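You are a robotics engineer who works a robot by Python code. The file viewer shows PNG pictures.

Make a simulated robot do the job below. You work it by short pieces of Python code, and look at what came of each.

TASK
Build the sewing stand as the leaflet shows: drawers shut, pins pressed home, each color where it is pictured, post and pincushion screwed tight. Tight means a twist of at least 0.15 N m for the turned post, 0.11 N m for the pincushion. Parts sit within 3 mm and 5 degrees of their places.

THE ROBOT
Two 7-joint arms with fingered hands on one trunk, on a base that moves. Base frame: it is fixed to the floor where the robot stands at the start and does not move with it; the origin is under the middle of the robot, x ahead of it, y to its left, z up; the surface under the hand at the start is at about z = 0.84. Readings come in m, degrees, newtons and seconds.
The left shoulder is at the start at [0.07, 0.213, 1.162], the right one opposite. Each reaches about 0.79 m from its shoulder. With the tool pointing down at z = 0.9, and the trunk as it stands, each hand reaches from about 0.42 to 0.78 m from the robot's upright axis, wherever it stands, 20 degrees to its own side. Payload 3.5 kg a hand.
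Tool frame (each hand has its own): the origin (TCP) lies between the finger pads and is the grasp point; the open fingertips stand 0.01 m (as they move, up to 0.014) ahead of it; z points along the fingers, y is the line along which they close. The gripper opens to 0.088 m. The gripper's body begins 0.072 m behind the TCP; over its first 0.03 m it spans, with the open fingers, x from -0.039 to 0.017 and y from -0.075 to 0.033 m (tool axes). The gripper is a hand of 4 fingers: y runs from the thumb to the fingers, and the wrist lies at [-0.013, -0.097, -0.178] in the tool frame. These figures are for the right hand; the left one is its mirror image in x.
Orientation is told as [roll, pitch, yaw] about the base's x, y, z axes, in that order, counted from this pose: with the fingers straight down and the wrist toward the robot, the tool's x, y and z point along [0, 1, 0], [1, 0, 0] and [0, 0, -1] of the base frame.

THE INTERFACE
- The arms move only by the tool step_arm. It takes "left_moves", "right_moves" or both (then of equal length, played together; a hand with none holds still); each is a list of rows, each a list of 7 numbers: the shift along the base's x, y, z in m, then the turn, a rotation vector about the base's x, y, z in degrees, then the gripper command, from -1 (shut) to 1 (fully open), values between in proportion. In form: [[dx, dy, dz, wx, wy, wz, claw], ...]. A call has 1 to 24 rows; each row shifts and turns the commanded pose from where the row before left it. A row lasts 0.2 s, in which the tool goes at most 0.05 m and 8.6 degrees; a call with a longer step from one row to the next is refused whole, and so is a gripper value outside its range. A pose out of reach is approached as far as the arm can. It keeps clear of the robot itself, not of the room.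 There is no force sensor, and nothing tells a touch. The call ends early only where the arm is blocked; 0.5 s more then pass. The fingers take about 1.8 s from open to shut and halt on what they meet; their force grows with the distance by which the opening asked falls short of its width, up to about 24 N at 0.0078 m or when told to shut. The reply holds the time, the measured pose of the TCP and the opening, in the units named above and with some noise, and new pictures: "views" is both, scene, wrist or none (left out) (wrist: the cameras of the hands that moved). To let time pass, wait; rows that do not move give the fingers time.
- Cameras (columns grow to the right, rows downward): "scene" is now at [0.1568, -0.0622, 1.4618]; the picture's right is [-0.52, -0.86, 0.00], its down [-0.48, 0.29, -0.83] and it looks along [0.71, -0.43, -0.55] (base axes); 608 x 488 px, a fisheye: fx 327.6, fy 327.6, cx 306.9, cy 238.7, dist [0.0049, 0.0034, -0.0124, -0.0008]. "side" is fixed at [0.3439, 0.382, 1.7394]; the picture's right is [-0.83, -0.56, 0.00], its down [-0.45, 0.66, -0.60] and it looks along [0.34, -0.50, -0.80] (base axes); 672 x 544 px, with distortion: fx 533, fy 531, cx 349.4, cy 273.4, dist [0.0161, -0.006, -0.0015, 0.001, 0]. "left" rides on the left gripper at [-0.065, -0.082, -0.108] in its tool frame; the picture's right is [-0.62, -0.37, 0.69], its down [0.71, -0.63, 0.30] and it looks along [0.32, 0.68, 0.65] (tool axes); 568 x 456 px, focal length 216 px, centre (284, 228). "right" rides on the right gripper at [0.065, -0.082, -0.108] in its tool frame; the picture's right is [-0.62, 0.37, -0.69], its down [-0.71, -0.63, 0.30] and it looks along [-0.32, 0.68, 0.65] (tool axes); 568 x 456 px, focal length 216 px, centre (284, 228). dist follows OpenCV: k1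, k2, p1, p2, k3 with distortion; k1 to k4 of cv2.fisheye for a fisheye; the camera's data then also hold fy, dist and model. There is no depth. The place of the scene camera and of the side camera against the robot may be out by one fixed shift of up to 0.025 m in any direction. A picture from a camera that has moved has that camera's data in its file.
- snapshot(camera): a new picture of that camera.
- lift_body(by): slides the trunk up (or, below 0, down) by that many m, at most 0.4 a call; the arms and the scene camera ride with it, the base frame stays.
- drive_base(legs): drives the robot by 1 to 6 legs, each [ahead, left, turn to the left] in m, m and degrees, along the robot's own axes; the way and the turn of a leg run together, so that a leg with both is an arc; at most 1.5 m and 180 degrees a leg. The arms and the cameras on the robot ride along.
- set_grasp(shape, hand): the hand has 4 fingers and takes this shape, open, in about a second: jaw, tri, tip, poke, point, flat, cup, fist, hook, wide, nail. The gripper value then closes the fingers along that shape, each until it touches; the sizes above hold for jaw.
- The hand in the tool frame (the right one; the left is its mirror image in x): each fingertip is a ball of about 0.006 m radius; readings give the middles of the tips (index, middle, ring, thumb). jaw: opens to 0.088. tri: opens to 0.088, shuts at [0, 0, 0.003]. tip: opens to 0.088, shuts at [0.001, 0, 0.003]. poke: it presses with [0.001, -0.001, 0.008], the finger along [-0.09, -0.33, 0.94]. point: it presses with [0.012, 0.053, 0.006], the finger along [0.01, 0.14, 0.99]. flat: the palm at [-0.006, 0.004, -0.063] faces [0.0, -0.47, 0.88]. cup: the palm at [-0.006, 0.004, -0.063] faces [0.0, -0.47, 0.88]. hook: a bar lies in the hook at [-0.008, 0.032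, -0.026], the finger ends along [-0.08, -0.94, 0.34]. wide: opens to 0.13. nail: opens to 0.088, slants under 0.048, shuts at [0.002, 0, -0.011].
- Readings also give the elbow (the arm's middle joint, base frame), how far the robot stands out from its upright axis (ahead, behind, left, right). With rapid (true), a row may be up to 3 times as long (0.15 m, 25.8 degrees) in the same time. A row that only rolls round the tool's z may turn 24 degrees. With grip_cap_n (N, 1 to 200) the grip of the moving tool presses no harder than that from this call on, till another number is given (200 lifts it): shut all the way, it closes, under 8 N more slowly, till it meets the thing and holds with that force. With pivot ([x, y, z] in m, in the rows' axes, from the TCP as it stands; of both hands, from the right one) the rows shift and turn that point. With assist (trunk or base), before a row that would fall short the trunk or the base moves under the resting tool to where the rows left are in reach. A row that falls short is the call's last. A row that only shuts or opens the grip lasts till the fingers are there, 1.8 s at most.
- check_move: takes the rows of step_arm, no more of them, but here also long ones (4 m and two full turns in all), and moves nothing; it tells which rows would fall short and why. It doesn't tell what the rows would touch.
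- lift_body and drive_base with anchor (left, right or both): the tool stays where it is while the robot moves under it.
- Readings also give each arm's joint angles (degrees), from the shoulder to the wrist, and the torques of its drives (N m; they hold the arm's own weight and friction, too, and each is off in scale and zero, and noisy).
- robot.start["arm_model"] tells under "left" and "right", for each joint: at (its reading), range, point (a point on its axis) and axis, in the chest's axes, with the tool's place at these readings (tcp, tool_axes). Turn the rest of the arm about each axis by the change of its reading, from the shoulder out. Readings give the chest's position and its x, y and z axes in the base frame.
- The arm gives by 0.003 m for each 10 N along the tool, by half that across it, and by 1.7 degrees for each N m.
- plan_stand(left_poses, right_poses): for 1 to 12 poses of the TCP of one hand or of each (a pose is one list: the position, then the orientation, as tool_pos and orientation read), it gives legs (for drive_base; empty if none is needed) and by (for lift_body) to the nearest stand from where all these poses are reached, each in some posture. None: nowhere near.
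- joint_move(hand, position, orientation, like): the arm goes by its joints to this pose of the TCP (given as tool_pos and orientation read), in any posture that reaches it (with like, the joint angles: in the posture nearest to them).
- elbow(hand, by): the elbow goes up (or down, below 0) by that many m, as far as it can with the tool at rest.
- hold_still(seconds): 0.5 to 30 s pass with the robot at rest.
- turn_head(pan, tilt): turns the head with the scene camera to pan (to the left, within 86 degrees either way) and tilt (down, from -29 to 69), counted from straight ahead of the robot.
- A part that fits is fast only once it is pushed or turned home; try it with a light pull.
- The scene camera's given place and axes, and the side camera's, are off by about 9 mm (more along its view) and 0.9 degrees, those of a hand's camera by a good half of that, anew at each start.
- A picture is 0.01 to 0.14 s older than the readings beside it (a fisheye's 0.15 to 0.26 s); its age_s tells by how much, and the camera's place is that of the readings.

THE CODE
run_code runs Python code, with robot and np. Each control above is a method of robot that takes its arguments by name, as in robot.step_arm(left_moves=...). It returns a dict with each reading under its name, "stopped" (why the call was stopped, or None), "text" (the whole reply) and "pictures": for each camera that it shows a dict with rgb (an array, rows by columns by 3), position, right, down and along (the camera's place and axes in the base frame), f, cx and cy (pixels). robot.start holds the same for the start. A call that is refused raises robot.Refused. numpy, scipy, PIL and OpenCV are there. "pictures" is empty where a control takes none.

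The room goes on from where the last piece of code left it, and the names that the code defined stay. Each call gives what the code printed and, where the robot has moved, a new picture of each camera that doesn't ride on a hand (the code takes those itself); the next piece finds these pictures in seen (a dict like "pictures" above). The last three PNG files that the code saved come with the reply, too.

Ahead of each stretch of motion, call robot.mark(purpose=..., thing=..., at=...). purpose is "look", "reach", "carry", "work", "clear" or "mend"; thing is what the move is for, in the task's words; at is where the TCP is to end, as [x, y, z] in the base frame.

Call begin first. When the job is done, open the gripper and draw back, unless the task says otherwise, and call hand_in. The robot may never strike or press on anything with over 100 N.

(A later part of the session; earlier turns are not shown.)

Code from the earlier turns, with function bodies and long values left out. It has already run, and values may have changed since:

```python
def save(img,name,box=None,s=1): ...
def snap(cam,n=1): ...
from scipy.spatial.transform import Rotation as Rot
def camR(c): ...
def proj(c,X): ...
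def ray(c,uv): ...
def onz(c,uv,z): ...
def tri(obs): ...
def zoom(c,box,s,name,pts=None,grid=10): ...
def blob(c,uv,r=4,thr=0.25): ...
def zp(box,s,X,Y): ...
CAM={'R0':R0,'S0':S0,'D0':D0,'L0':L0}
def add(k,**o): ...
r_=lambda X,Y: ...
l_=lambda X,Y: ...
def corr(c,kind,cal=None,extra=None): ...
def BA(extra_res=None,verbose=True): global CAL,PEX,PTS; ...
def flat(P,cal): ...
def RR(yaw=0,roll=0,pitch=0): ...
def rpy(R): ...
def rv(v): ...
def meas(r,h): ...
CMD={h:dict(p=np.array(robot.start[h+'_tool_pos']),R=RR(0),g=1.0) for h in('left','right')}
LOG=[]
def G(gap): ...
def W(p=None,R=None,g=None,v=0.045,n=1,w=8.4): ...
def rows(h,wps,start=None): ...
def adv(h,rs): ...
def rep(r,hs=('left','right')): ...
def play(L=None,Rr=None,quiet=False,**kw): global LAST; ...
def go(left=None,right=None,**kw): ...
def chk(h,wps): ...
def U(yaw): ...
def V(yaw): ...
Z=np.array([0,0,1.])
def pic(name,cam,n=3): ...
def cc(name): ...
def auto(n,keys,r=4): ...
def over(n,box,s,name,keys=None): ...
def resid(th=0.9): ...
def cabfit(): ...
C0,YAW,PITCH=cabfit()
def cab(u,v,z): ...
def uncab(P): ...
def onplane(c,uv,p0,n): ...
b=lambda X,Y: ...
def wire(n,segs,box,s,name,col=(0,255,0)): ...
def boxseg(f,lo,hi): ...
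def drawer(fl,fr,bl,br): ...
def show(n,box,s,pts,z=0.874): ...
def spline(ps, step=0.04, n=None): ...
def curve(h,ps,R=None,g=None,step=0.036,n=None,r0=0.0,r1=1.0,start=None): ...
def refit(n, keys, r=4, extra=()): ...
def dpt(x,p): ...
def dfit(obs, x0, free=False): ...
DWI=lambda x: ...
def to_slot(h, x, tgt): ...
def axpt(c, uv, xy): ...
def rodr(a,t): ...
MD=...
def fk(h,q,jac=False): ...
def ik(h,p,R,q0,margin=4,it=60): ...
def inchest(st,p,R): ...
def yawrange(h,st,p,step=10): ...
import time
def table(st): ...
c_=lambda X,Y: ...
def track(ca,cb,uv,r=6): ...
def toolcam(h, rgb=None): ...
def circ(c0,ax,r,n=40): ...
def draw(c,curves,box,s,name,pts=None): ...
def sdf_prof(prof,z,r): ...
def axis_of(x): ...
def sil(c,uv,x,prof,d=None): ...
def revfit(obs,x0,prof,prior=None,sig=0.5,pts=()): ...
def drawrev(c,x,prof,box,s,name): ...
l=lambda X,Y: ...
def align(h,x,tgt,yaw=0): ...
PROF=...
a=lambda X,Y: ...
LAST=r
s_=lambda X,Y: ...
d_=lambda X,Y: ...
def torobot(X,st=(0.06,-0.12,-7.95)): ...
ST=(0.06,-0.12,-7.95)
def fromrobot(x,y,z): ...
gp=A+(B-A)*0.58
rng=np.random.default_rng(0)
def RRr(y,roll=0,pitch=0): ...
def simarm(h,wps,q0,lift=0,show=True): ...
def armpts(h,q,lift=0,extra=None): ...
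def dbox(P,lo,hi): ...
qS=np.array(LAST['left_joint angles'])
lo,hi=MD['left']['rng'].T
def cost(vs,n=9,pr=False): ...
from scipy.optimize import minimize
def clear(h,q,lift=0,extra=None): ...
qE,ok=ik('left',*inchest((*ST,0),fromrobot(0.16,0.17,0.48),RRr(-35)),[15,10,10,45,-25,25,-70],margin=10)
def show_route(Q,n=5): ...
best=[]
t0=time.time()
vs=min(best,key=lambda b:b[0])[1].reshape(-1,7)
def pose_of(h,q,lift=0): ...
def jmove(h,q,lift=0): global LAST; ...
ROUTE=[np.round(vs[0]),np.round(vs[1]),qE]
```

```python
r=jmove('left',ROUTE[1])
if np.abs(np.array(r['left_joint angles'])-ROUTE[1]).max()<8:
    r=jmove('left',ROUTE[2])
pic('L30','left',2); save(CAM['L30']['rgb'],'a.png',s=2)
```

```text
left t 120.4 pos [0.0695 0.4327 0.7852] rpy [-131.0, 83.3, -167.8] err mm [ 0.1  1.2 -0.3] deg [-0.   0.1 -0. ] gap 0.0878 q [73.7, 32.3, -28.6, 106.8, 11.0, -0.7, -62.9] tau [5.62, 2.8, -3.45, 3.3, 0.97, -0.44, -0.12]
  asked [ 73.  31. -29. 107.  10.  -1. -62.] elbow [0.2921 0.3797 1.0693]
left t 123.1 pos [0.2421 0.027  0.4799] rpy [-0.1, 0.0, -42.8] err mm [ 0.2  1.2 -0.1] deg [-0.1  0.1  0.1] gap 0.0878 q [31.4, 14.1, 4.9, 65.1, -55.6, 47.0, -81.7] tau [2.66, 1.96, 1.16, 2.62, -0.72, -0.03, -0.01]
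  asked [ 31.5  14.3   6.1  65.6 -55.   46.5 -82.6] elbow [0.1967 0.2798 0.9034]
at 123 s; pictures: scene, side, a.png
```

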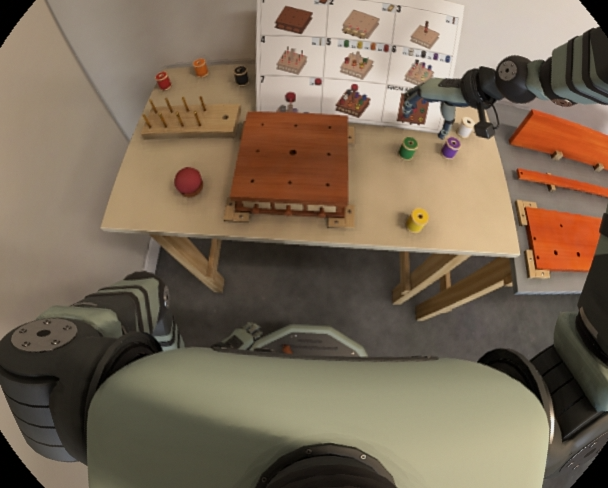

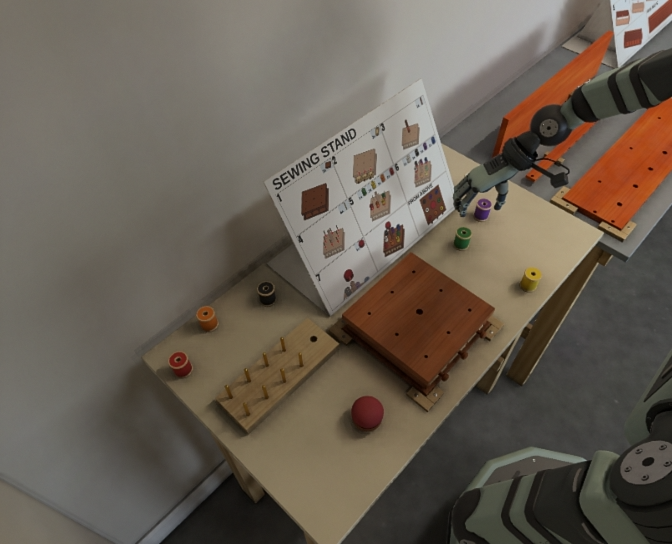

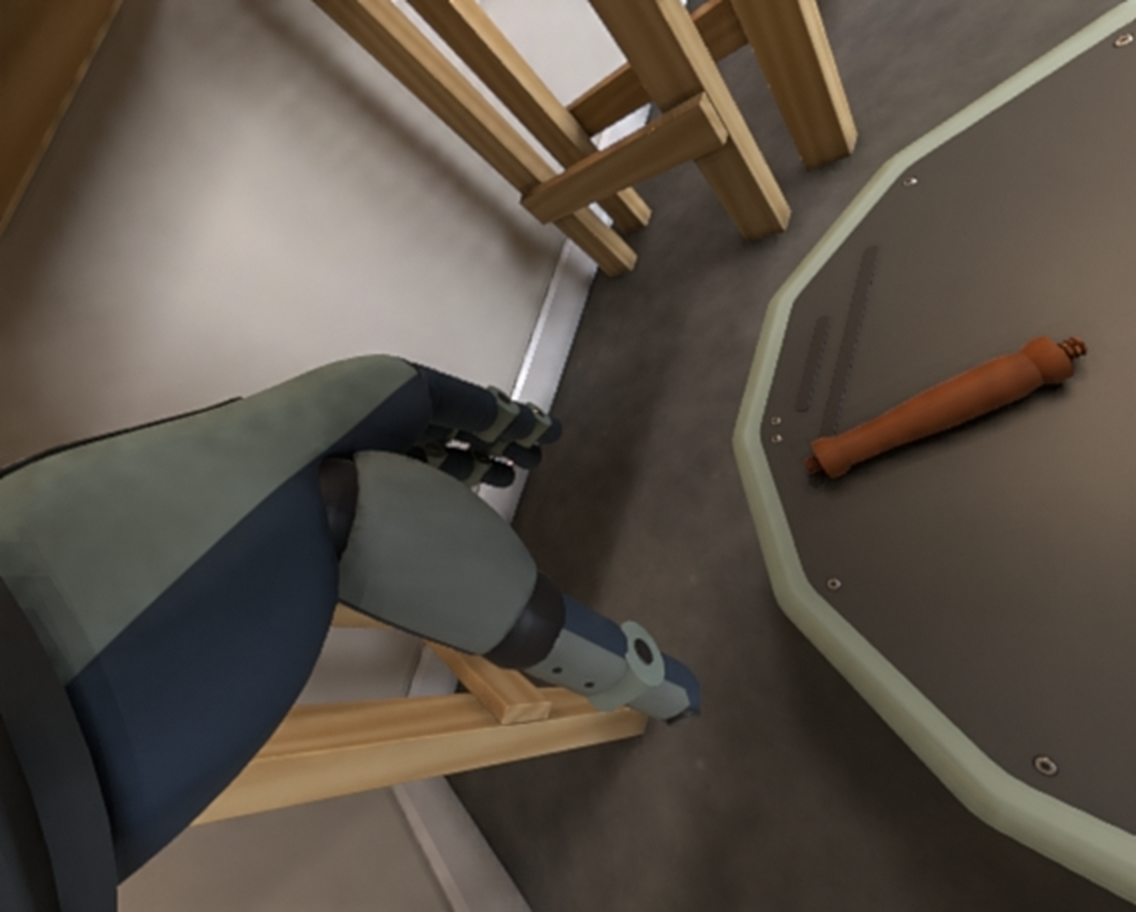

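```python
zoom(CAM['L30'],(385,155,555,255),7,'a.png')
r=robot.lift_body(by=-0.17,anchor='right'); LAST=r; print(r['text'])
LIFT=r['chest position'][2]-1.161
CMD['left']['p']=CMD['left']['p']+LIFT*Z; LOG.append((r,{k:dict(CMD[k]) for k in CMD}))
rep(r)
pic('L31','left',2); save(CAM['L31']['rgb'],'b.png',s=2)
```

```text
time: 126.3
left_tool_pos: [0.2424, 0.0269, 0.3112]
left_orientation: [-0.1, 0.0, -42.8]
left_finger_gap: 0.0878
left_shape: jaw
left_fingertips: [[-0.0045, 0.049, 0.0019], [0.0091, 0.0501, 0.0041], [0.0231, 0.0508, -0.0003], [-0.0003, -0.0506, 0.0012]]
left_joint angles: [31.4, 14.8, 6.1, 65.4, -55.8, 46.3, -83.0]
left_joint torques: [2.84, 2.61, 1.06, 2.62, -0.72, -0.18, -0.02]
left_elbow: [0.2904, 0.1347, 0.734]
right_tool_pos: [0.5572, -0.3724, 0.9675]
right_orientation: [-0.3, -0.1, 44.9]
right_finger_gap: 0.0629
right_shape: jaw
right_fingertips: [[0.005, 0.0358, 0.0042], [-0.0088, 0.0353, 0.0028], [-0.0228, 0.0353, 0.0002], [0.0004, -0.0376, 0.0027]]
right_joint angles: [155.1, 4.2, -15.2, 92.3, -47.1, -35.4, -30.7]
right_joint torques: [10.24, -2.0, 0.18, -4.32, -0.5, 0.34, -0.04]
right_elbow: [0.2396, -0.3945, 1.2465]
trunk travel left (down, up): [-0.554, 0.286]
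robot x, y, heading: [0.06, -0.12, -7.9]
stands out: [0.587, 0.265, 0.353, 0.353]
chest position: [0.0618, -0.1238, 0.9911]
chest axes: [[0.9904, -0.1383, -0.0022], [0.1383, 0.9904, -0.0001], [0.0022, -0.0002, 1.0]]
head pan, tilt: [5.0, 68.8]
left t 126.3 pos [0.2424 0.0269 0.3112] rpy [-0.1, 0.0, -42.8] err mm [0.5 1.1 1.1] deg [-0.1  0.1  0.1] gap 0.0878 q [31.4, 14.8, 6.1, 65.4, -55.8, 46.3, -83.0] tau [2.84, 2.61, 1.06, 2.62, -0.72, -0.18, -0.02]
right t 126.3 pos [ 0.5572 -0.3724  0.9675] rpy [-0.3, -0.1, 44.9] err mm [-1.4  0.2  2. ] deg [-0.1 -0.3 -0.1] gap 0.0629 q [155.1, 4.2, -15.2, 92.3, -47.1, -35.4, -30.7] tau [10.24, -2.0, 0.18, -4.32, -0.5, 0.34, -0.04]
at 126 s; pictures: scene, side, a.png, b.png
```

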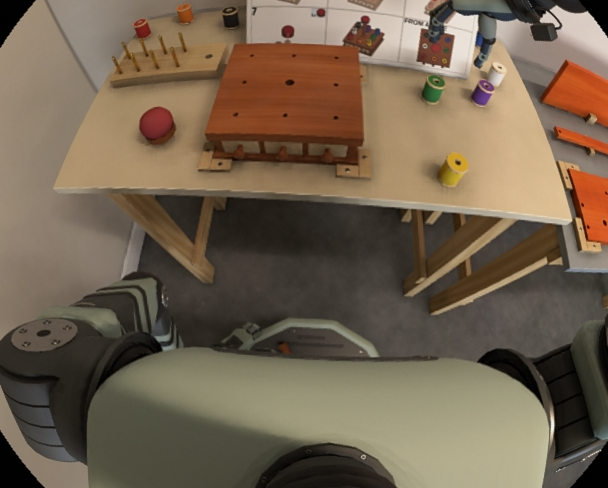

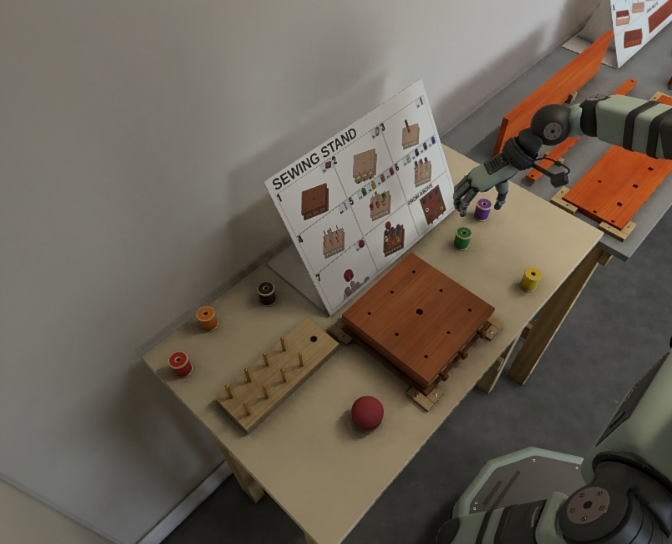

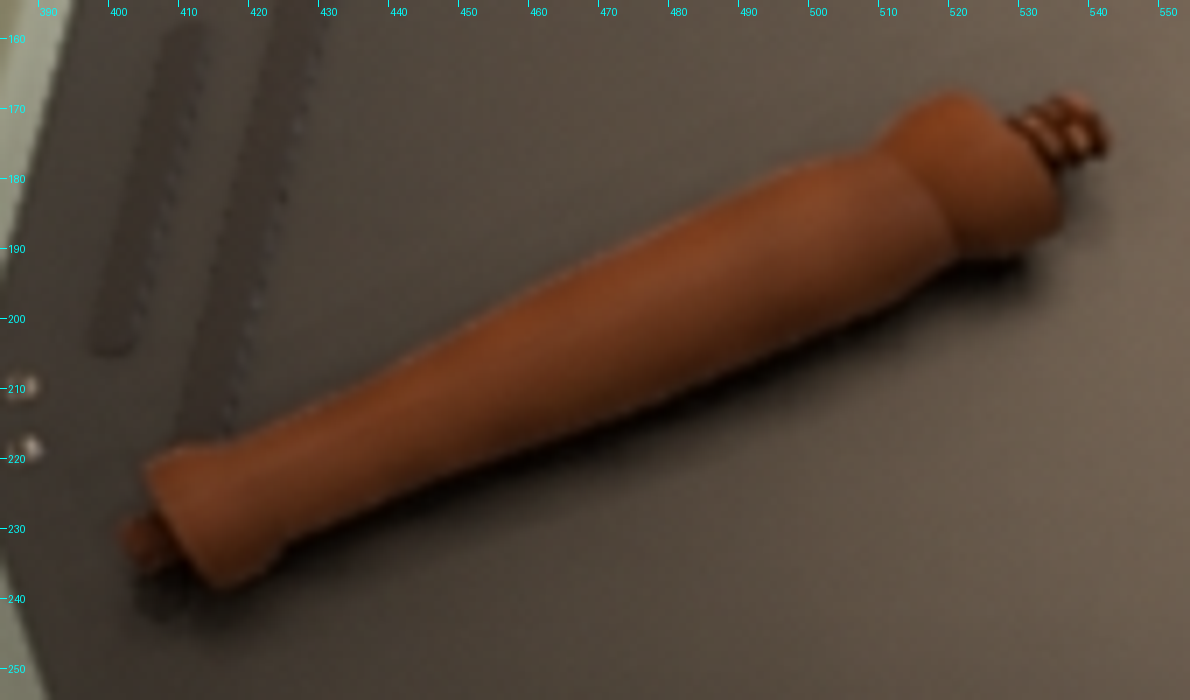

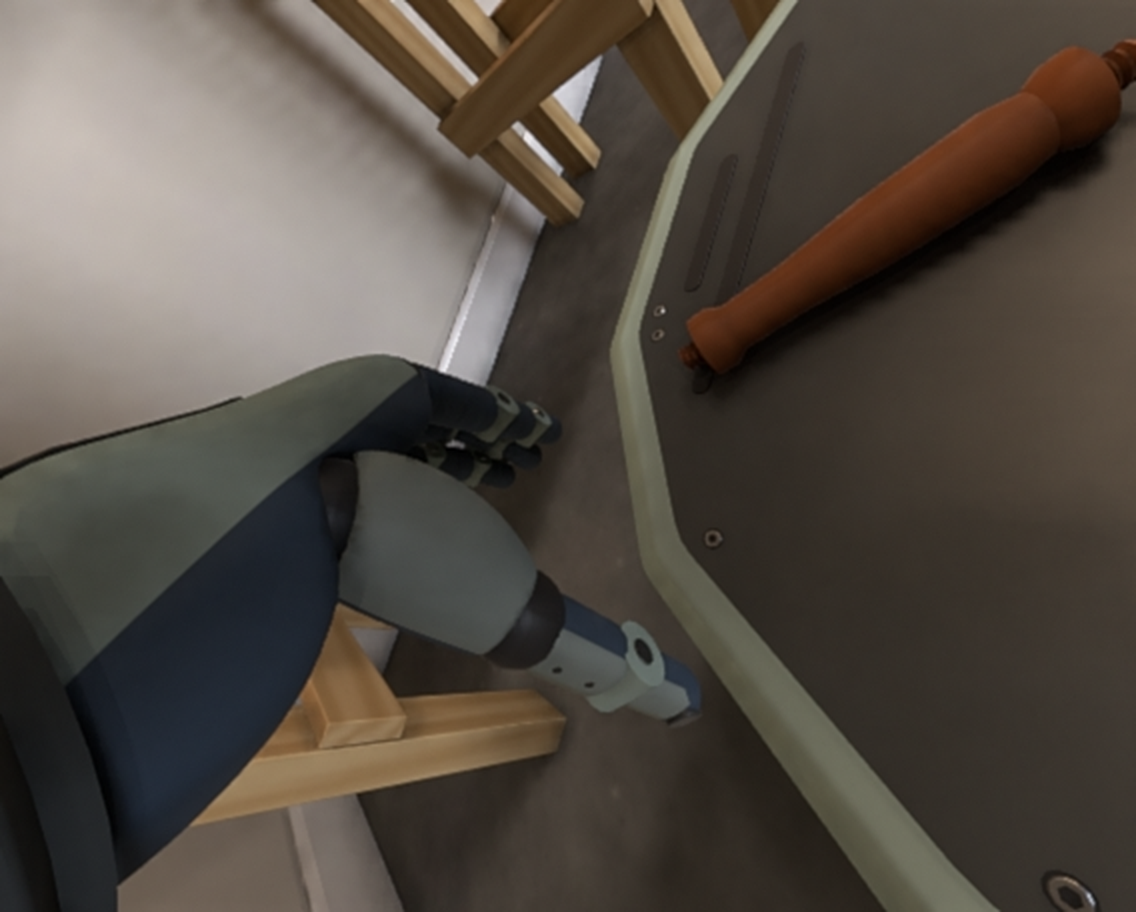

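```python
l0=lambda X,Y: zp((385,155),7,X,Y); l1=lambda X,Y: (X/2-.5,Y/2-.5)
for nm,a0,a1 in [('s1',(775,421),(659,311)),('s2',(777,438),(657,334)),('s3',(834,583),(713,538)),('s4',(1044,765),(1068,894))]:
    print(nm,*tri([(cc('L30'),l1(*a0)),(cc('L31'),l1(*a1))]))
Xf,e=tri([(cc('L30'),l0(137,545)),(cc('L31'),l1(686,358)),(cc('D29'),d_(243,565))]); print('foot tip',Xf,e)
Xn,e=tri([(cc('L30'),l0(918,205)),(cc('L31'),l1(1042,120)),(cc('D29'),d_(547,598))]); print('neck',Xn,e)
Xt,e=tri([(cc('L30'),l0(1092,122)),(cc('D29'),d_(598,603))]); print('top tip',Xt,e,np.linalg.norm(Xt-Xf))
zoom(CAM['L31'],(320,10,568,210),4.5,'a.png')
```

```text
s1 [ 0.2826 -0.1049  0.2494] [array([-0.,  0.]), array([ 0., -0.])]
s2 [ 0.279  -0.0889  0.2516] [array([-0.3,  0.3]), array([ 0.3, -0.4])]
s3 [0.2323 0.0156 0.2518] [array([-0.1,  0.3]), array([ 0.2, -0.5])]
s4 [0.1401 0.0826 0.2533] [array([-0.1, -0. ]), array([0.2, 0.1])]
foot tip [ 0.2496 -0.0607  0.265 ] [array([-0.3,  1. ]), array([0. , 0.9]), array([ 0.6, -0.6])]
neck [ 0.1393 -0.1195  0.2639] [array([ 0.5, -0.3]), array([ 0.1, -0.1]), array([-0.2,  0.1])]
top tip [ 0.1209 -0.1299  0.2642] [array([ 0.6, -0.3]), array([-0.2,  0. ])] 0.14610875076859112
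at 126 s; pictures: a.png
```

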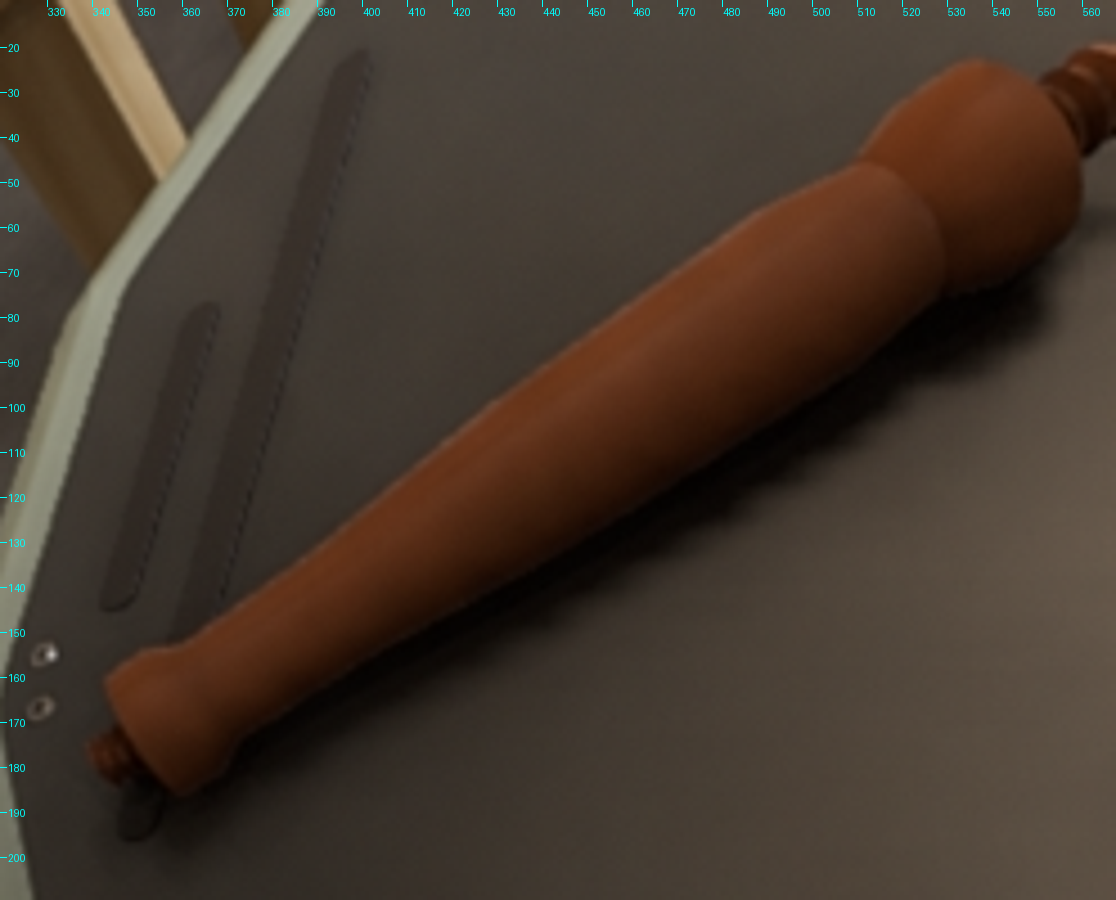

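```python
ax=(Xt-Xf)/np.linalg.norm(Xt-Xf); az=np.degrees(np.arctan2(-ax[1],-ax[0])); gp=Xf+ax*(0.0108+0.062); gp[2]=0.2645; Rg=RR(az-90); print(gp,az)
wl=curve('left',[(CMD['left']['p']+gp)/2+[0,0,0.025],gp+0.035*Z],Rg,G(0.052),step=0.03)
chk('left',wl+[W(gp-0.002*Z)])
r=go(left=wl); print(r['left_fingertips'])
pic('L32','left',2)
xq=np.r_[Xf+ax*0.0108,0,0]
def drawax(c,p0,a,prof,box,s,name,pts=None): draw(c,[circ(p0+z*a,a,r) for z,r in prof],box,s,name,pts)
drawax(cc('L32'),Xf+ax*0.0108,ax,PROF,(220,140,480,380),4,'a.png')
```

```text
[ 0.1855 -0.0952  0.2645] 28.258935666202667
every row is in reach
left fingertips at the last pose, as now bent (base frame): [[0.204, -0.141, 0.26], [0.217, -0.135, 0.258], [0.23, -0.129, 0.262], [0.161, -0.05, 0.261]]
left t 128.0 pos [ 0.1838 -0.0934  0.2983] rpy [-0.1, 0.2, -61.4] err mm [-1.7  1.8 -1.2] deg [0.1 0.2 0.3] gap 0.0526 q [29.2, -0.1, 7.2, 61.9, -41.4, 44.8, -87.1] tau [2.39, -1.19, 2.24, 2.96, -0.74, -0.16, -0.01]
[[-0.0044, 0.0322, 0.0035], [0.009, 0.0318, 0.0033], [0.023, 0.0327, -0.0002], [-0.0003, -0.032, 0.003]]
at 128 s; pictures: scene, side, a.png
```

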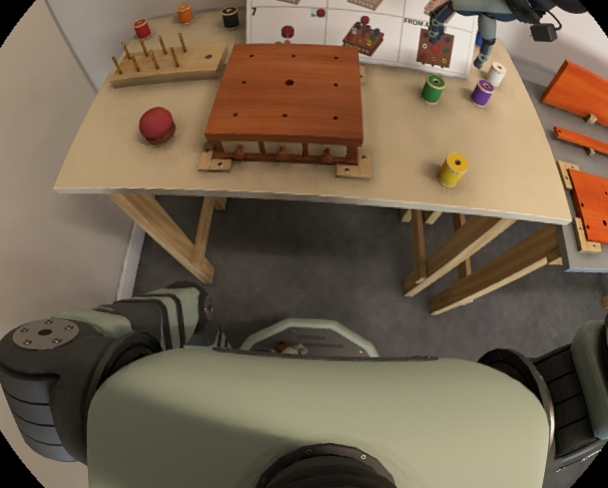

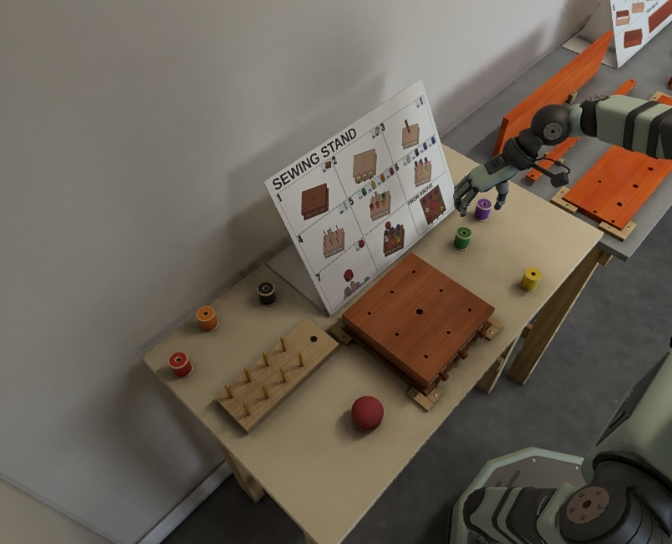

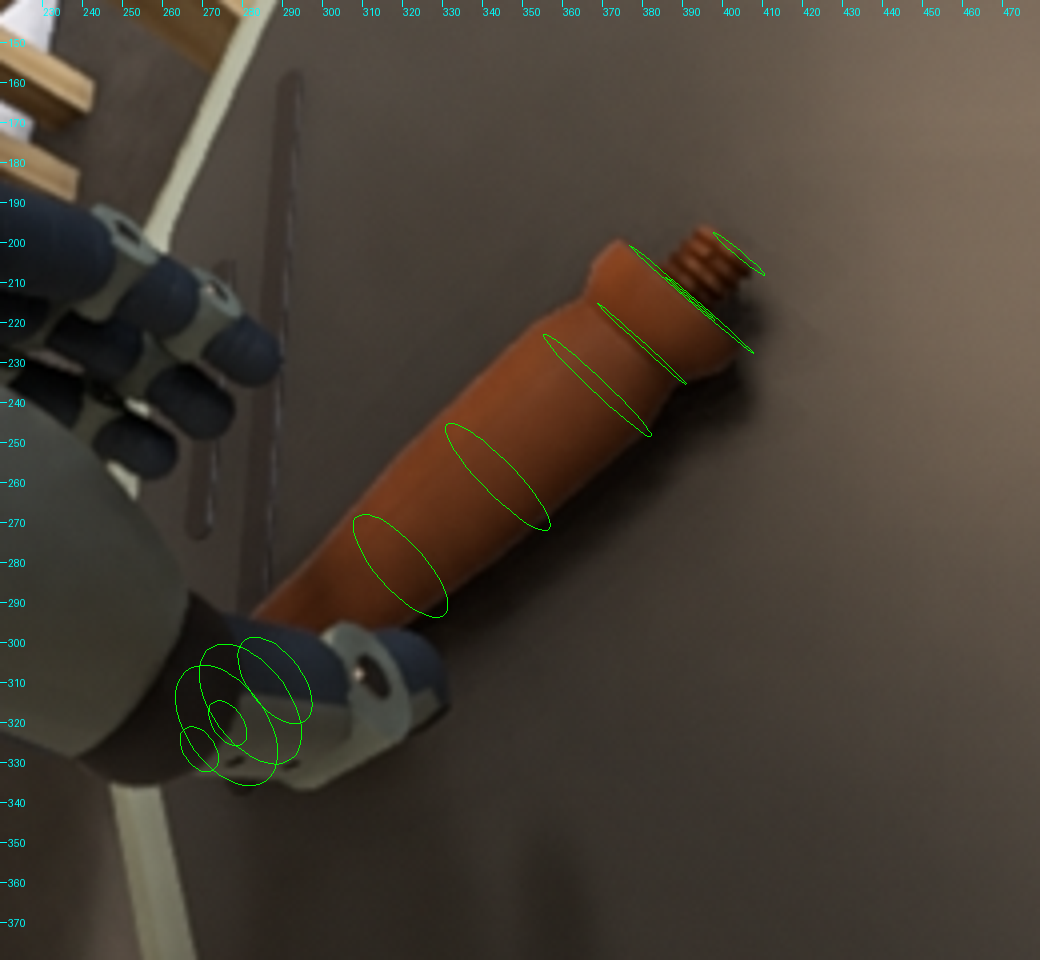

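```python
tc=toolcam('left',CAM['L32']['rgb']); l=lambda X,Y: zp((220,140),4,X,Y)
for z in (0.033,0.035):
    P=[onz(tc,l(*p),z) for p in [(683,297),(726,246),(392,560),(492,470)]]; print(z,np.round(np.array(P)*1000,1).tolist())
def mid(c,p,q): d=ray(c,p)+ray(c,q); return proj(c,c['position']+d)[0]
for p,q in [((618,240),(750,350)),((520,335),(645,445)),((400,450),(520,550)),((325,545),(435,610))]: print(onz(tc,mid(tc,l(*p),l(*q)),0.034))
```

```text
0.033 [[-62.3, -0.3, 33.0], [-72.4, 1.1, 33.0], [7.8, 1.1, 33.0], [-18.7, 0.5, 33.0]]
0.035 [[-62.3, 0.8, 35.0], [-72.6, 2.2, 35.0], [8.8, 2.2, 35.0], [-18.2, 1.6, 35.0]]
[-0.0627  0.0008  0.034 ]
[-0.0401  0.0008  0.034 ]
[-0.01    0.0014  0.034 ]
[0.0126 0.0009 0.034 ]
at 128 s; pictures: none, as the robot has not moved
```

```python
p=gp+Rg@np.array([0,0.0008,0])
r=go(left=[W(p+0.012*Z,n=2),W(p,n=2)]); print(r['left_fingertips']); pic('L33','left',2)
r=go(left=[W(g=G(0.018))]); print(r['left_fingertips']); pic('L34','left',2)
save(np.hstack([CAM['L33']['rgb'][150:350,200:420],CAM['L34']['rgb'][150:350,200:420]]),'a.png',s=3.5)
```

```text
left t 129.8 pos [ 0.1867 -0.0941  0.2645] rpy [-0.1, 0.2, -61.4] err mm [ 0.8  1.8 -0. ] deg [0.1 0.2 0.3] gap 0.0527 q [21.5, -1.2, 8.2, 44.7, -35.8, 37.0, -80.0] tau [2.18, -1.45, 1.98, 2.29, -0.77, -0.13, -0.02]
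[[-0.0044, 0.0322, 0.0035], [0.009, 0.0318, 0.0033], [0.023, 0.0327, -0.0002], [-0.0003, -0.032, 0.003]]
left t 131.1 pos [ 0.1867 -0.0942  0.2645] rpy [-0.1, 0.2, -61.4] err mm [ 0.8  1.7 -0. ] deg [0.1 0.2 0.3] gap 0.0206 q [21.5, -1.2, 8.2, 44.7, -35.8, 37.0, -80.0] tau [2.15, -1.09, 1.75, 2.74, -0.87, 0.03, -0.09]
[[-0.0052, 0.016, 0.0033], [0.009, 0.0156, 0.0024], [0.0228, 0.0147, 0.0014], [-0.0011, -0.0158, 0.0019]]
at 131 s; pictures: scene, side, a.png
```

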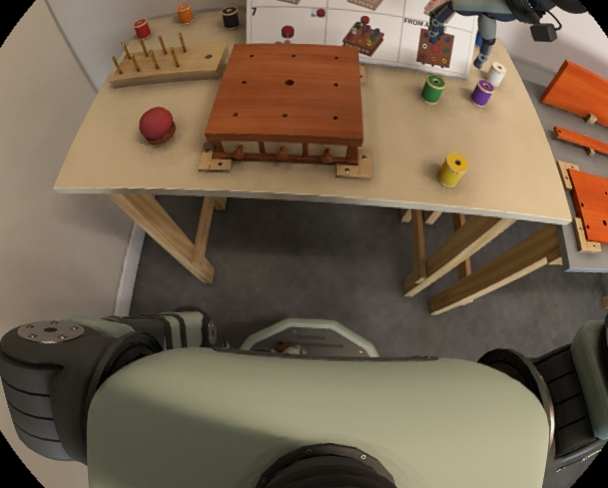

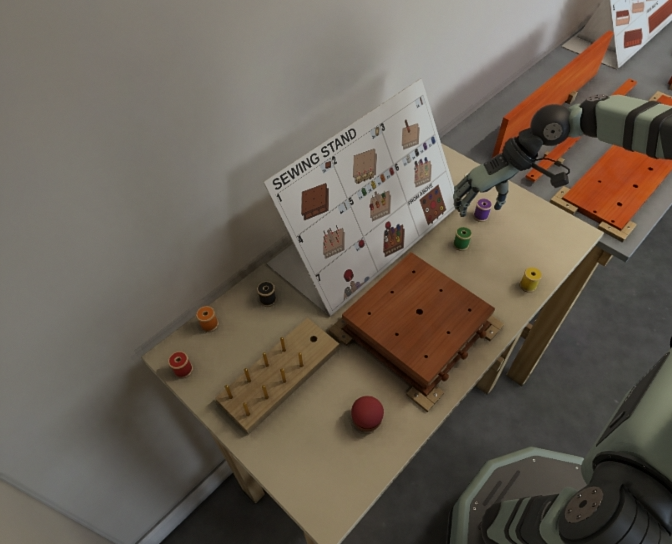

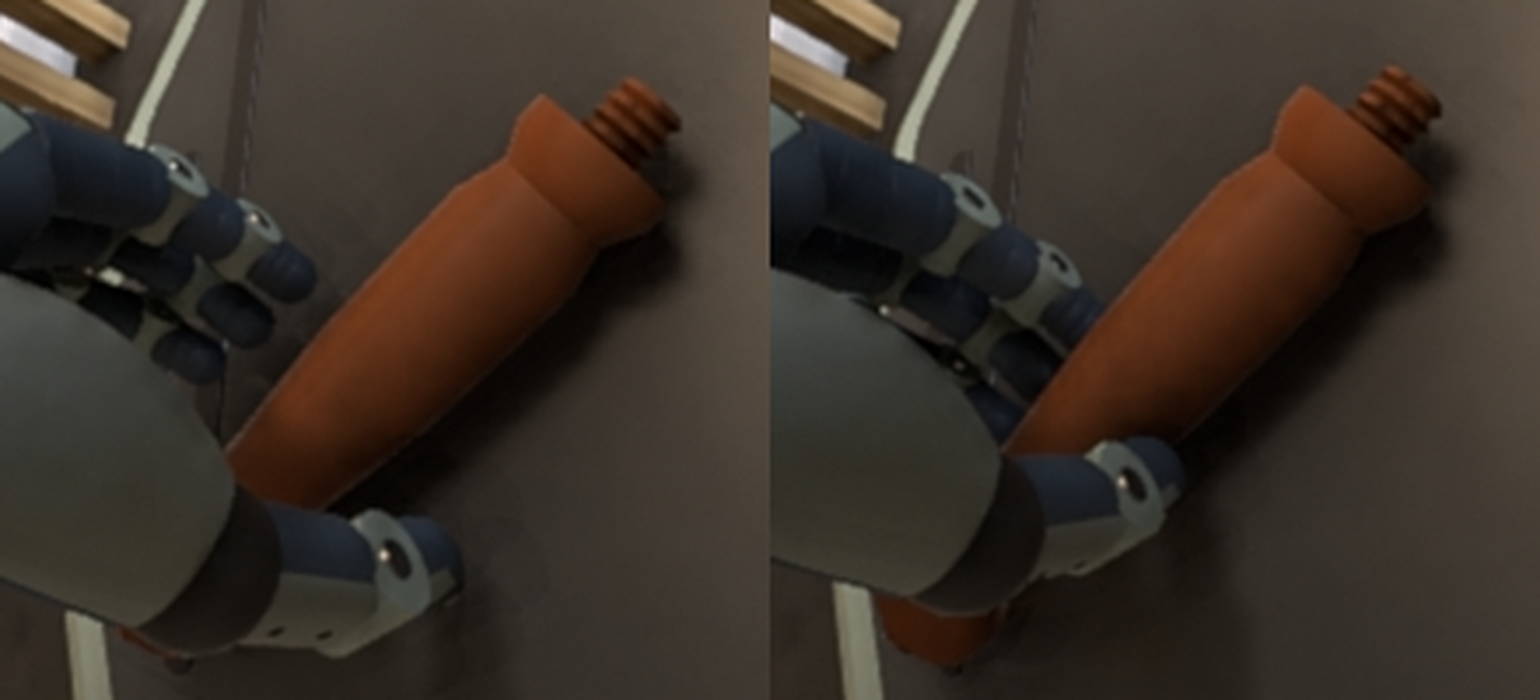

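```python
r=go(left=[W(p+0.03*Z,v=0.008)]); print(r['left_fingertips']); pic('L35','left',2)
r=go(left=[W(p+[0.015,0.025,0.05],v=0.012)]); print(r['left_fingertips']); pic('L36','left',2)
save(np.hstack([CAM['L35']['rgb'][150:350,200:420],CAM['L36']['rgb'][150:350,200:420]]),'a.png',s=3.5)
```

```text
left t 132.4 pos [ 0.1867 -0.0963  0.2945] rpy [-0.2, 0.1, -61.6] err mm [ 0.8 -0.4  0. ] deg [-0.   0.2  0.1] gap 0.0207 q [28.8, 0.2, 8.6, 60.6, -40.3, 43.2, -87.5] tau [3.31, -0.49, 1.59, 3.57, -0.92, -0.08, -0.1]
[[-0.0052, 0.0161, 0.0027], [0.009, 0.0156, 0.0024], [0.023, 0.0139, -0.0006], [0.0001, -0.0169, 0.0022]]
left t 133.5 pos [ 0.2008 -0.0718  0.315 ] rpy [-0.2, 0.0, -61.6] err mm [-0.1 -0.9  0.5] deg [-0.1  0.2  0.1] gap 0.0196 q [34.4, 2.5, 5.0, 69.6, -46.4, 45.5, -90.6] tau [3.09, -0.23, 2.13, 3.26, -0.79, -0.2, 0.01]
[[-0.0044, 0.0162, 0.0039], [0.009, 0.0156, 0.0024], [0.023, 0.0139, -0.0006], [0.0007, -0.016, 0.0018]]
at 134 s; pictures: scene, side, a.png
```

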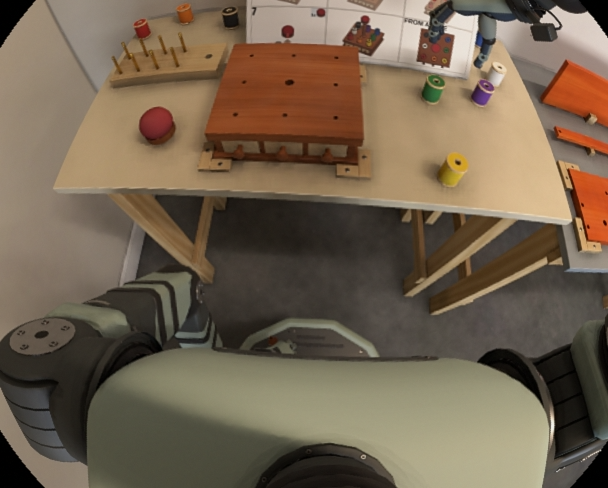

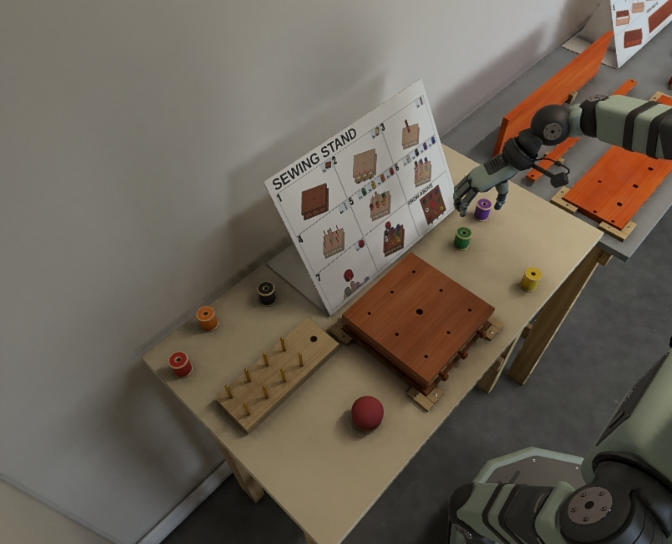

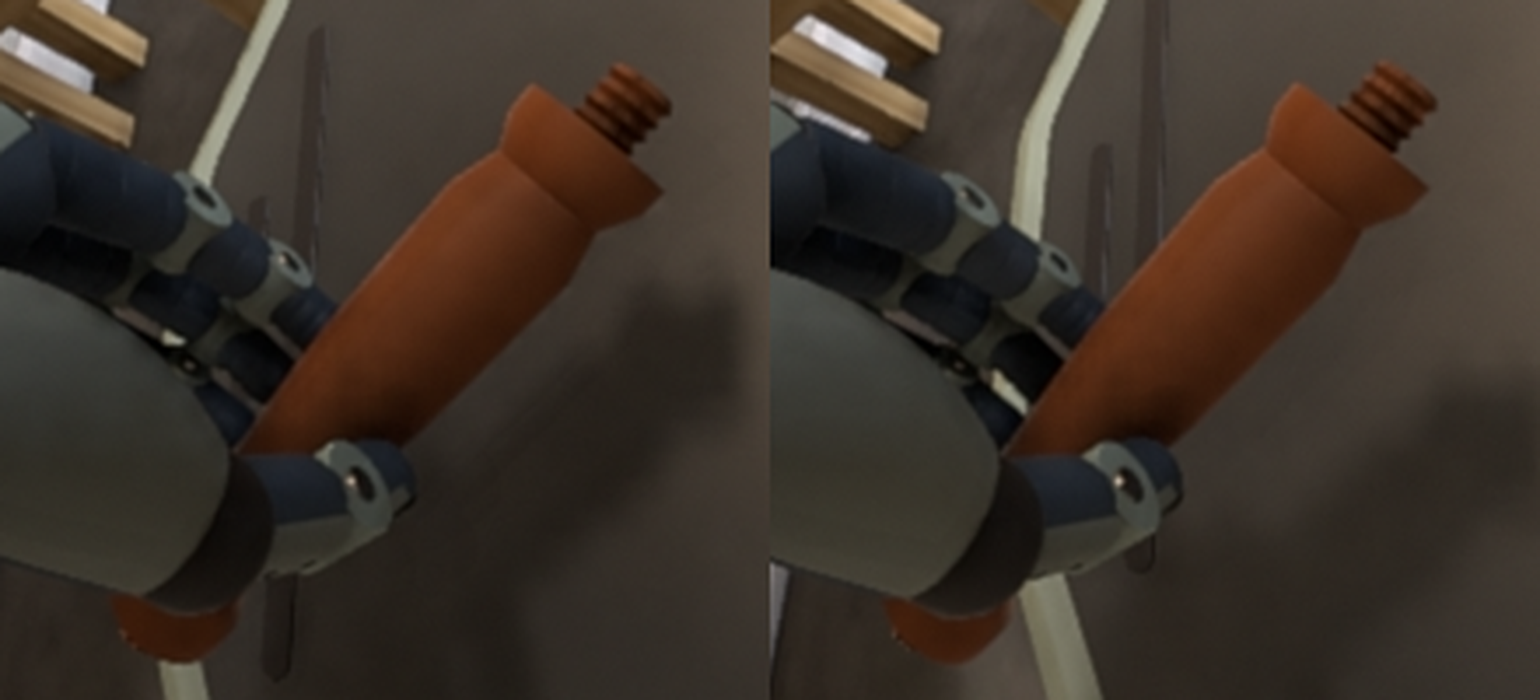

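```python
r=robot.lift_body(by=0.17,anchor='right'); LAST=r
CMD['left']['p']=CMD['left']['p']+0.17*Z; LOG.append((r,{k:dict(CMD[k]) for k in CMD})); rep(r); print(r['chest position'],r['left_fingertips'])
pic('L37','left',2); save(np.hstack([CAM['L36']['rgb'][150:350,200:420],CAM['L37']['rgb'][150:350,200:420]]),'a.png',s=3.5)
def RH(phi):  # hand level, index side up, fingers pointing at azimuth phi (base frame)
    z=U(phi); x=-Z; return np.array([x,np.cross(z,x),z]).T
EX=[((0.065,0,0),.018),((-0.065,0,0),.018)]
for phi in (-20,-35,-50,-65,-80,-95,-110):
    sols=[]
    for k in range(8):
        q,ok=ik('left',*inchest((*ST,0),C0+0.075*Z,RH(phi)),np.array([40,30,20,110,0,0,0])+rng.normal(0,1,7)*[25,20,40,15,40,40,80],margin=8)
        if ok: sols.append(q)
    print(phi,len(sols))
    for q in sols[:4]: print('    ',np.round(q),'elbow',np.round(fk('left',q,True)[3][3]+[0,0,1.161],2),np.round(clear('left',q),3))
```

```text
left t 136.7 pos [ 0.2022 -0.0717  0.4858] rpy [-0.2, 0.0, -61.6] err mm [ 1.3 -0.8  1.3] deg [-0.1  0.2  0.1] gap 0.0206 q [34.6, 2.9, 5.4, 70.3, -46.9, 45.5, -91.7] tau [3.15, -0.64, 1.67, 3.54, -0.9, -0.08, -0.05]
right t 136.7 pos [ 0.5575 -0.373   0.9649] rpy [-0.2, -0.1, 44.9] err mm [-1.1 -0.4 -0.6] deg [-0.1 -0.2 -0.1] gap 0.0629 q [136.6, 2.8, -16.3, 101.1, -43.6, -12.6, -46.3] tau [12.87, -1.95, -0.07, -3.25, -0.81, 0.22, 0.03]
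[0.0624, -0.1235, 1.1588] [[-0.0044, 0.0162, 0.0039], [0.0095, 0.0159, 0.0026], [0.023, 0.0139, -0.0006], [0.0007, -0.016, 0.0018]]
-20 3
     [  -1.  -15.  130.  109.  -73.   -1. -122.] elbow [0.08 0.12 0.88] [ 0.014 -0.065]
     [   1.  -13.  128.  109.  -76.    0. -121.] elbow [0.09 0.12 0.88] [ 0.014 -0.058]
     [   1.  -14.  129.  109.  -75.    0. -121.] elbow [0.09 0.12 0.88] [ 0.014 -0.06 ]
-35 3
     [   7.    5.  120.  119.  -75.   17. -114.] elbow [0.12 0.21 0.87] [ 0.014 -0.016]
     [   6.    4.  121.  119.  -74.   17. -114.] elbow [0.12 0.21 0.87] [ 0.014 -0.018]
     [   8.    5.  120.  118.  -76.   17. -114.] elbow [0.12 0.22 0.87] [ 0.014 -0.015]
-50 5
     [ 22.  27. 105. 124. -74.  31. -94.] elbow [0.18 0.32 0.91] [0.014 0.039]
     [102.  13.  38. 127.  23. 107.  72.] elbow [0.36 0.26 1.2 ] [0.014 0.107]
     [ 23.  27. 104. 124. -75.  31. -94.] elbow [0.18 0.32 0.91] [0.014 0.04 ]
     [ 23.  27. 104. 124. -75.  31. -94.] elbow [0.18 0.32 0.91] [0.014 0.04 ]
-65 4
     [ 61.  41.  62. 123. -76.  36. -59.] elbow [0.27 0.39 1.03] [0.014 0.095]
     [ 41.  45.  87. 125. -60.  32. -63.] elbow [0.22 0.4  0.99] [0.014 0.089]
     [ 60.  41.  62. 124. -76.  36. -59.] elbow [0.27 0.39 1.03] [0.014 0.094]
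     [ 20.  41. 115. 126. -43.  29. -68.] elbow [0.16 0.39 0.94] [0.014 0.084]
-80 5
     [ 74.  50.  54. 120. -55.  23. -35.] elbow [0.26 0.42 1.09] [0.012 0.158]
     [ 90.  36.  26. 118. -76.  29. -29.] elbow [0.31 0.38 1.14] [0.012 0.167]
     [ 82.  45.  41. 120. -64.  25. -32.] elbow [0.28 0.41 1.11] [0.012 0.161]
     [ 90.  37.  28. 118. -74.  29. -29.] elbow [0.31 0.38 1.13] [0.012 0.166]
-95 8
     [ 98.  35.  19. 110. -69.  12. -12.] elbow [0.32 0.37 1.17] [0.007 0.191]
     [ 87.  49.  42. 112. -50.   5. -19.] elbow [0.27 0.42 1.13] [0.007 0.211]
     [ 99.  30.  13. 109. -75.  15. -10.] elbow [0.33 0.36 1.18] [0.007 0.183]
     [ 99.  30.  12. 109. -75.  15. -10.] elbow [0.33 0.35 1.18] [0.007 0.182]
-110 7
     [100.  27.  10.  95. -76.  -1.   4.] elbow [0.33 0.34 1.18] [0.004 0.177]
     [ 86.  49.  47. 101. -42. -16. -10.] elbow [0.28 0.42 1.13] [0.007 0.21 ]
     [ 97.  36.  23.  98. -63.  -8.  -1.] elbow [0.31 0.38 1.16] [0.005 0.193]
     [ 89.  47.  43. 100. -45. -15.  -9.] elbow [0.28 0.42 1.14] [0.007 0.208]
at 137 s; pictures: scene, side, a.png
```

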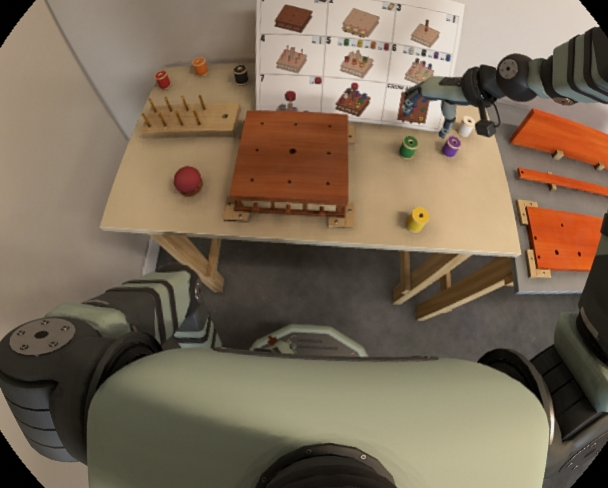

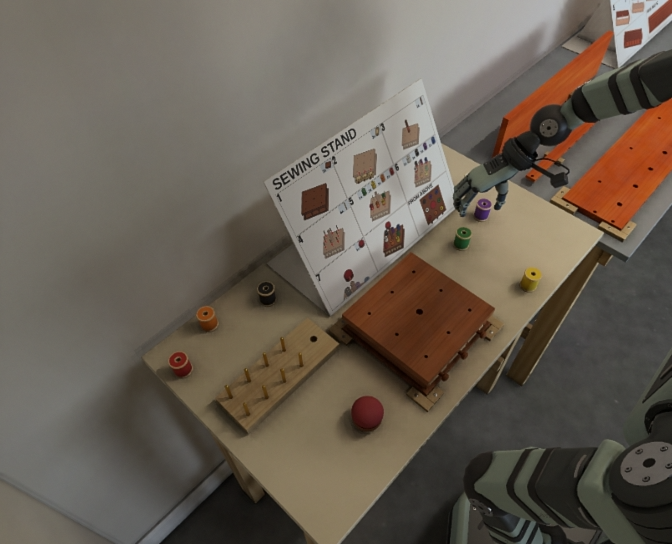

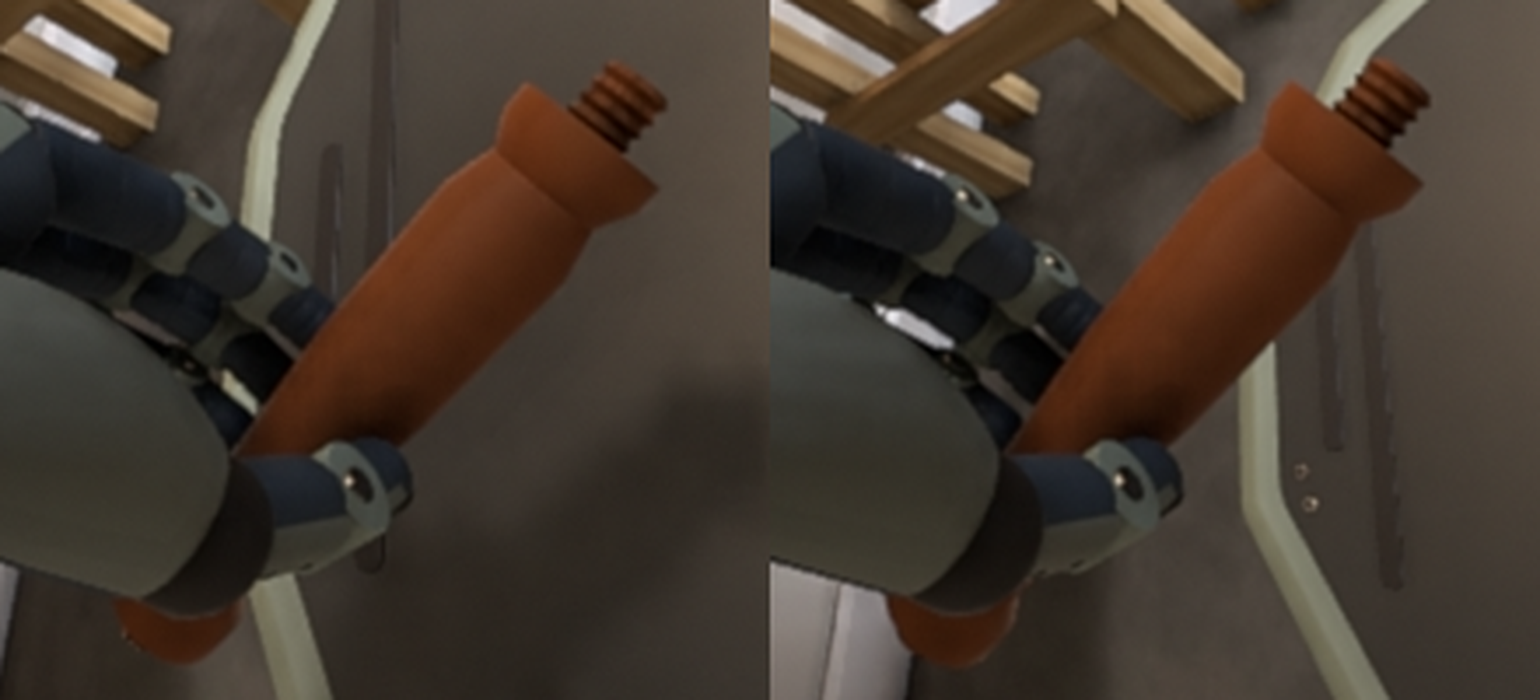

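```python
qS=np.array(LAST['left_joint angles'])
qE,ok=ik('left',*inchest((*ST,0),C0+0.13*Z-0.04*U(-70),RH(-70)),[65,48,60,123,-60,30,-50],margin=12); print(qE,ok,clear('left',qE,0,EX),clear('left',qS,0,EX))
def cost(vs,n=8,pr=False):
    Q=[qS]+list(np.reshape(vs,(-1,7)))+[qE]; c=0; mn=[9,9]
    for a,b in zip(Q[:-1],Q[1:]):
        c+=np.linalg.norm((b-a)*[1,1,.7,1,.4,.4,.3])/300
        for t in np.linspace(0,1,n)[1:]:
            r1,r2=clear('left',a+(b-a)*t,0,EX); c+=(max(0,.06-r1)*25)**2+(max(0,.04-r2)*25)**2; mn=np.minimum(mn,[r1,r2])
    return (c,mn) if pr else c
best=[]; t0=time.time()
for v0 in [[73,31,-29,107,10,-1,-62,110,25,-25,115,20,-20,-40],[60,25,-20,100,-20,20,-70,100,35,0,125,-30,20,-50]]:
    s=minimize(cost,np.array(v0,float),method='L-BFGS-B',bounds=list(zip(lo+8,hi-8))*2,options=dict(maxfun=1500,eps=0.3)); best.append((s.fun,s.x)); print(np.round(s.x),cost(s.x,25,True),time.time()-t0)
vs=min(best,key=lambda b:b[0])[1].reshape(-1,7)
def show_route(Q,n=5):
    for a,b in zip(Q[:-1],Q[1:]):
        for t in np.linspace(0,1,n+1)[1:]:
            q=a+(b-a)*t; x,Rt,J,P=fk('left',q,True); print(np.round(q),'tcp',np.round(x+[0,0,1.161],2),'elbow',np.round(P[3]+[0,0,1.161],2),np.round(clear('left',q,0,EX),3))
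show_route([qS,*vs,qE])
```

```text
[ 85.3659  50.374   40.3808 132.     -72.      33.1682 -43.9745] False (np.float64(0.03551629349197129), np.float64(0.13875633565366005)) (np.float64(0.07156500878957142), np.float64(0.053232784918674614))
[ 70.  31. -28. 109.  10.  -1. -62. 123. -15. -24. 136.  32. -23. -38.] (np.float64(25.845949014000258), array([-0.0219, -0.0021])) 15.871336460113525
[ 57.  36. -13.  79. -44.  -3. -53. 111.  67.  -9. 126. -76. -88.  41.] (np.float64(1.3206596586078376), array([0.0355, 0.0475])) 37.52039098739624
[ 39.  10.   2.  72. -46.  36. -84.] tcp [0.14 0.14 0.48] elbow [0.23 0.26 0.92] [0.063 0.08 ]
[ 44.  16.  -2.  74. -46.  26. -76.] tcp [0.14 0.21 0.49] elbow [0.24 0.3  0.94] [0.065 0.112]
[ 48.  23.  -6.  75. -45.  16. -68.] tcp [0.13 0.27 0.51] elbow [0.25 0.33 0.96] [0.067 0.138]
[ 53.  29.  -9.  77. -45.   7. -61.] tcp [0.12 0.33 0.54] elbow [0.25 0.36 0.98] [0.074 0.161]
[ 57.  36. -13.  79. -44.  -3. -53.] tcp [0.1  0.37 0.58] elbow [0.25 0.39 1.01] [0.09  0.182]
[ 68.  42. -12.  88. -50. -20. -34.] tcp [0.13 0.3  0.66] elbow [0.26 0.42 1.06] [0.099 0.184]
[ 79.  48. -11.  98. -57. -37. -15.] tcp [0.16 0.24 0.76] elbow [0.25 0.44 1.1 ] [0.082 0.102]
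[ 90.  55. -10. 107. -63. -54.   3.] tcp [0.19 0.21 0.88] elbow [0.23 0.46 1.13] [0.065 0.081]
[100.  61. -10. 116. -70. -71.  22.] tcp [0.19 0.2  0.99] elbow [0.21 0.47 1.16] [0.066 0.066]
[111.  67.  -9. 126. -76. -88.  41.] tcp [0.16 0.22 1.08] elbow [0.18 0.49 1.17] [0.089 0.061]
[106.  64.   1. 127. -75. -64.  24.] tcp [0.23 0.17 1.09] elbow [0.2  0.48 1.17] [0.074 0.053]
[101.  60.  11. 128. -74. -40.   7.] tcp [0.31 0.13 1.09] elbow [0.22 0.47 1.16] [0.065 0.133]
[ 96.  57.  21. 129. -74. -15. -10.] tcp [0.37 0.1  1.08] elbow [0.24 0.46 1.15] [0.062 0.174]
[ 91.  54.  31. 131. -73.   9. -27.] tcp [0.43 0.09 1.06] elbow [0.25 0.44 1.14] [0.061 0.158]
[ 85.  50.  40. 132. -72.  33. -44.] tcp [0.48 0.09 1.03] elbow [0.27 0.43 1.12] [0.036 0.139]
at 137 s; pictures: none, as the robot has not moved
```

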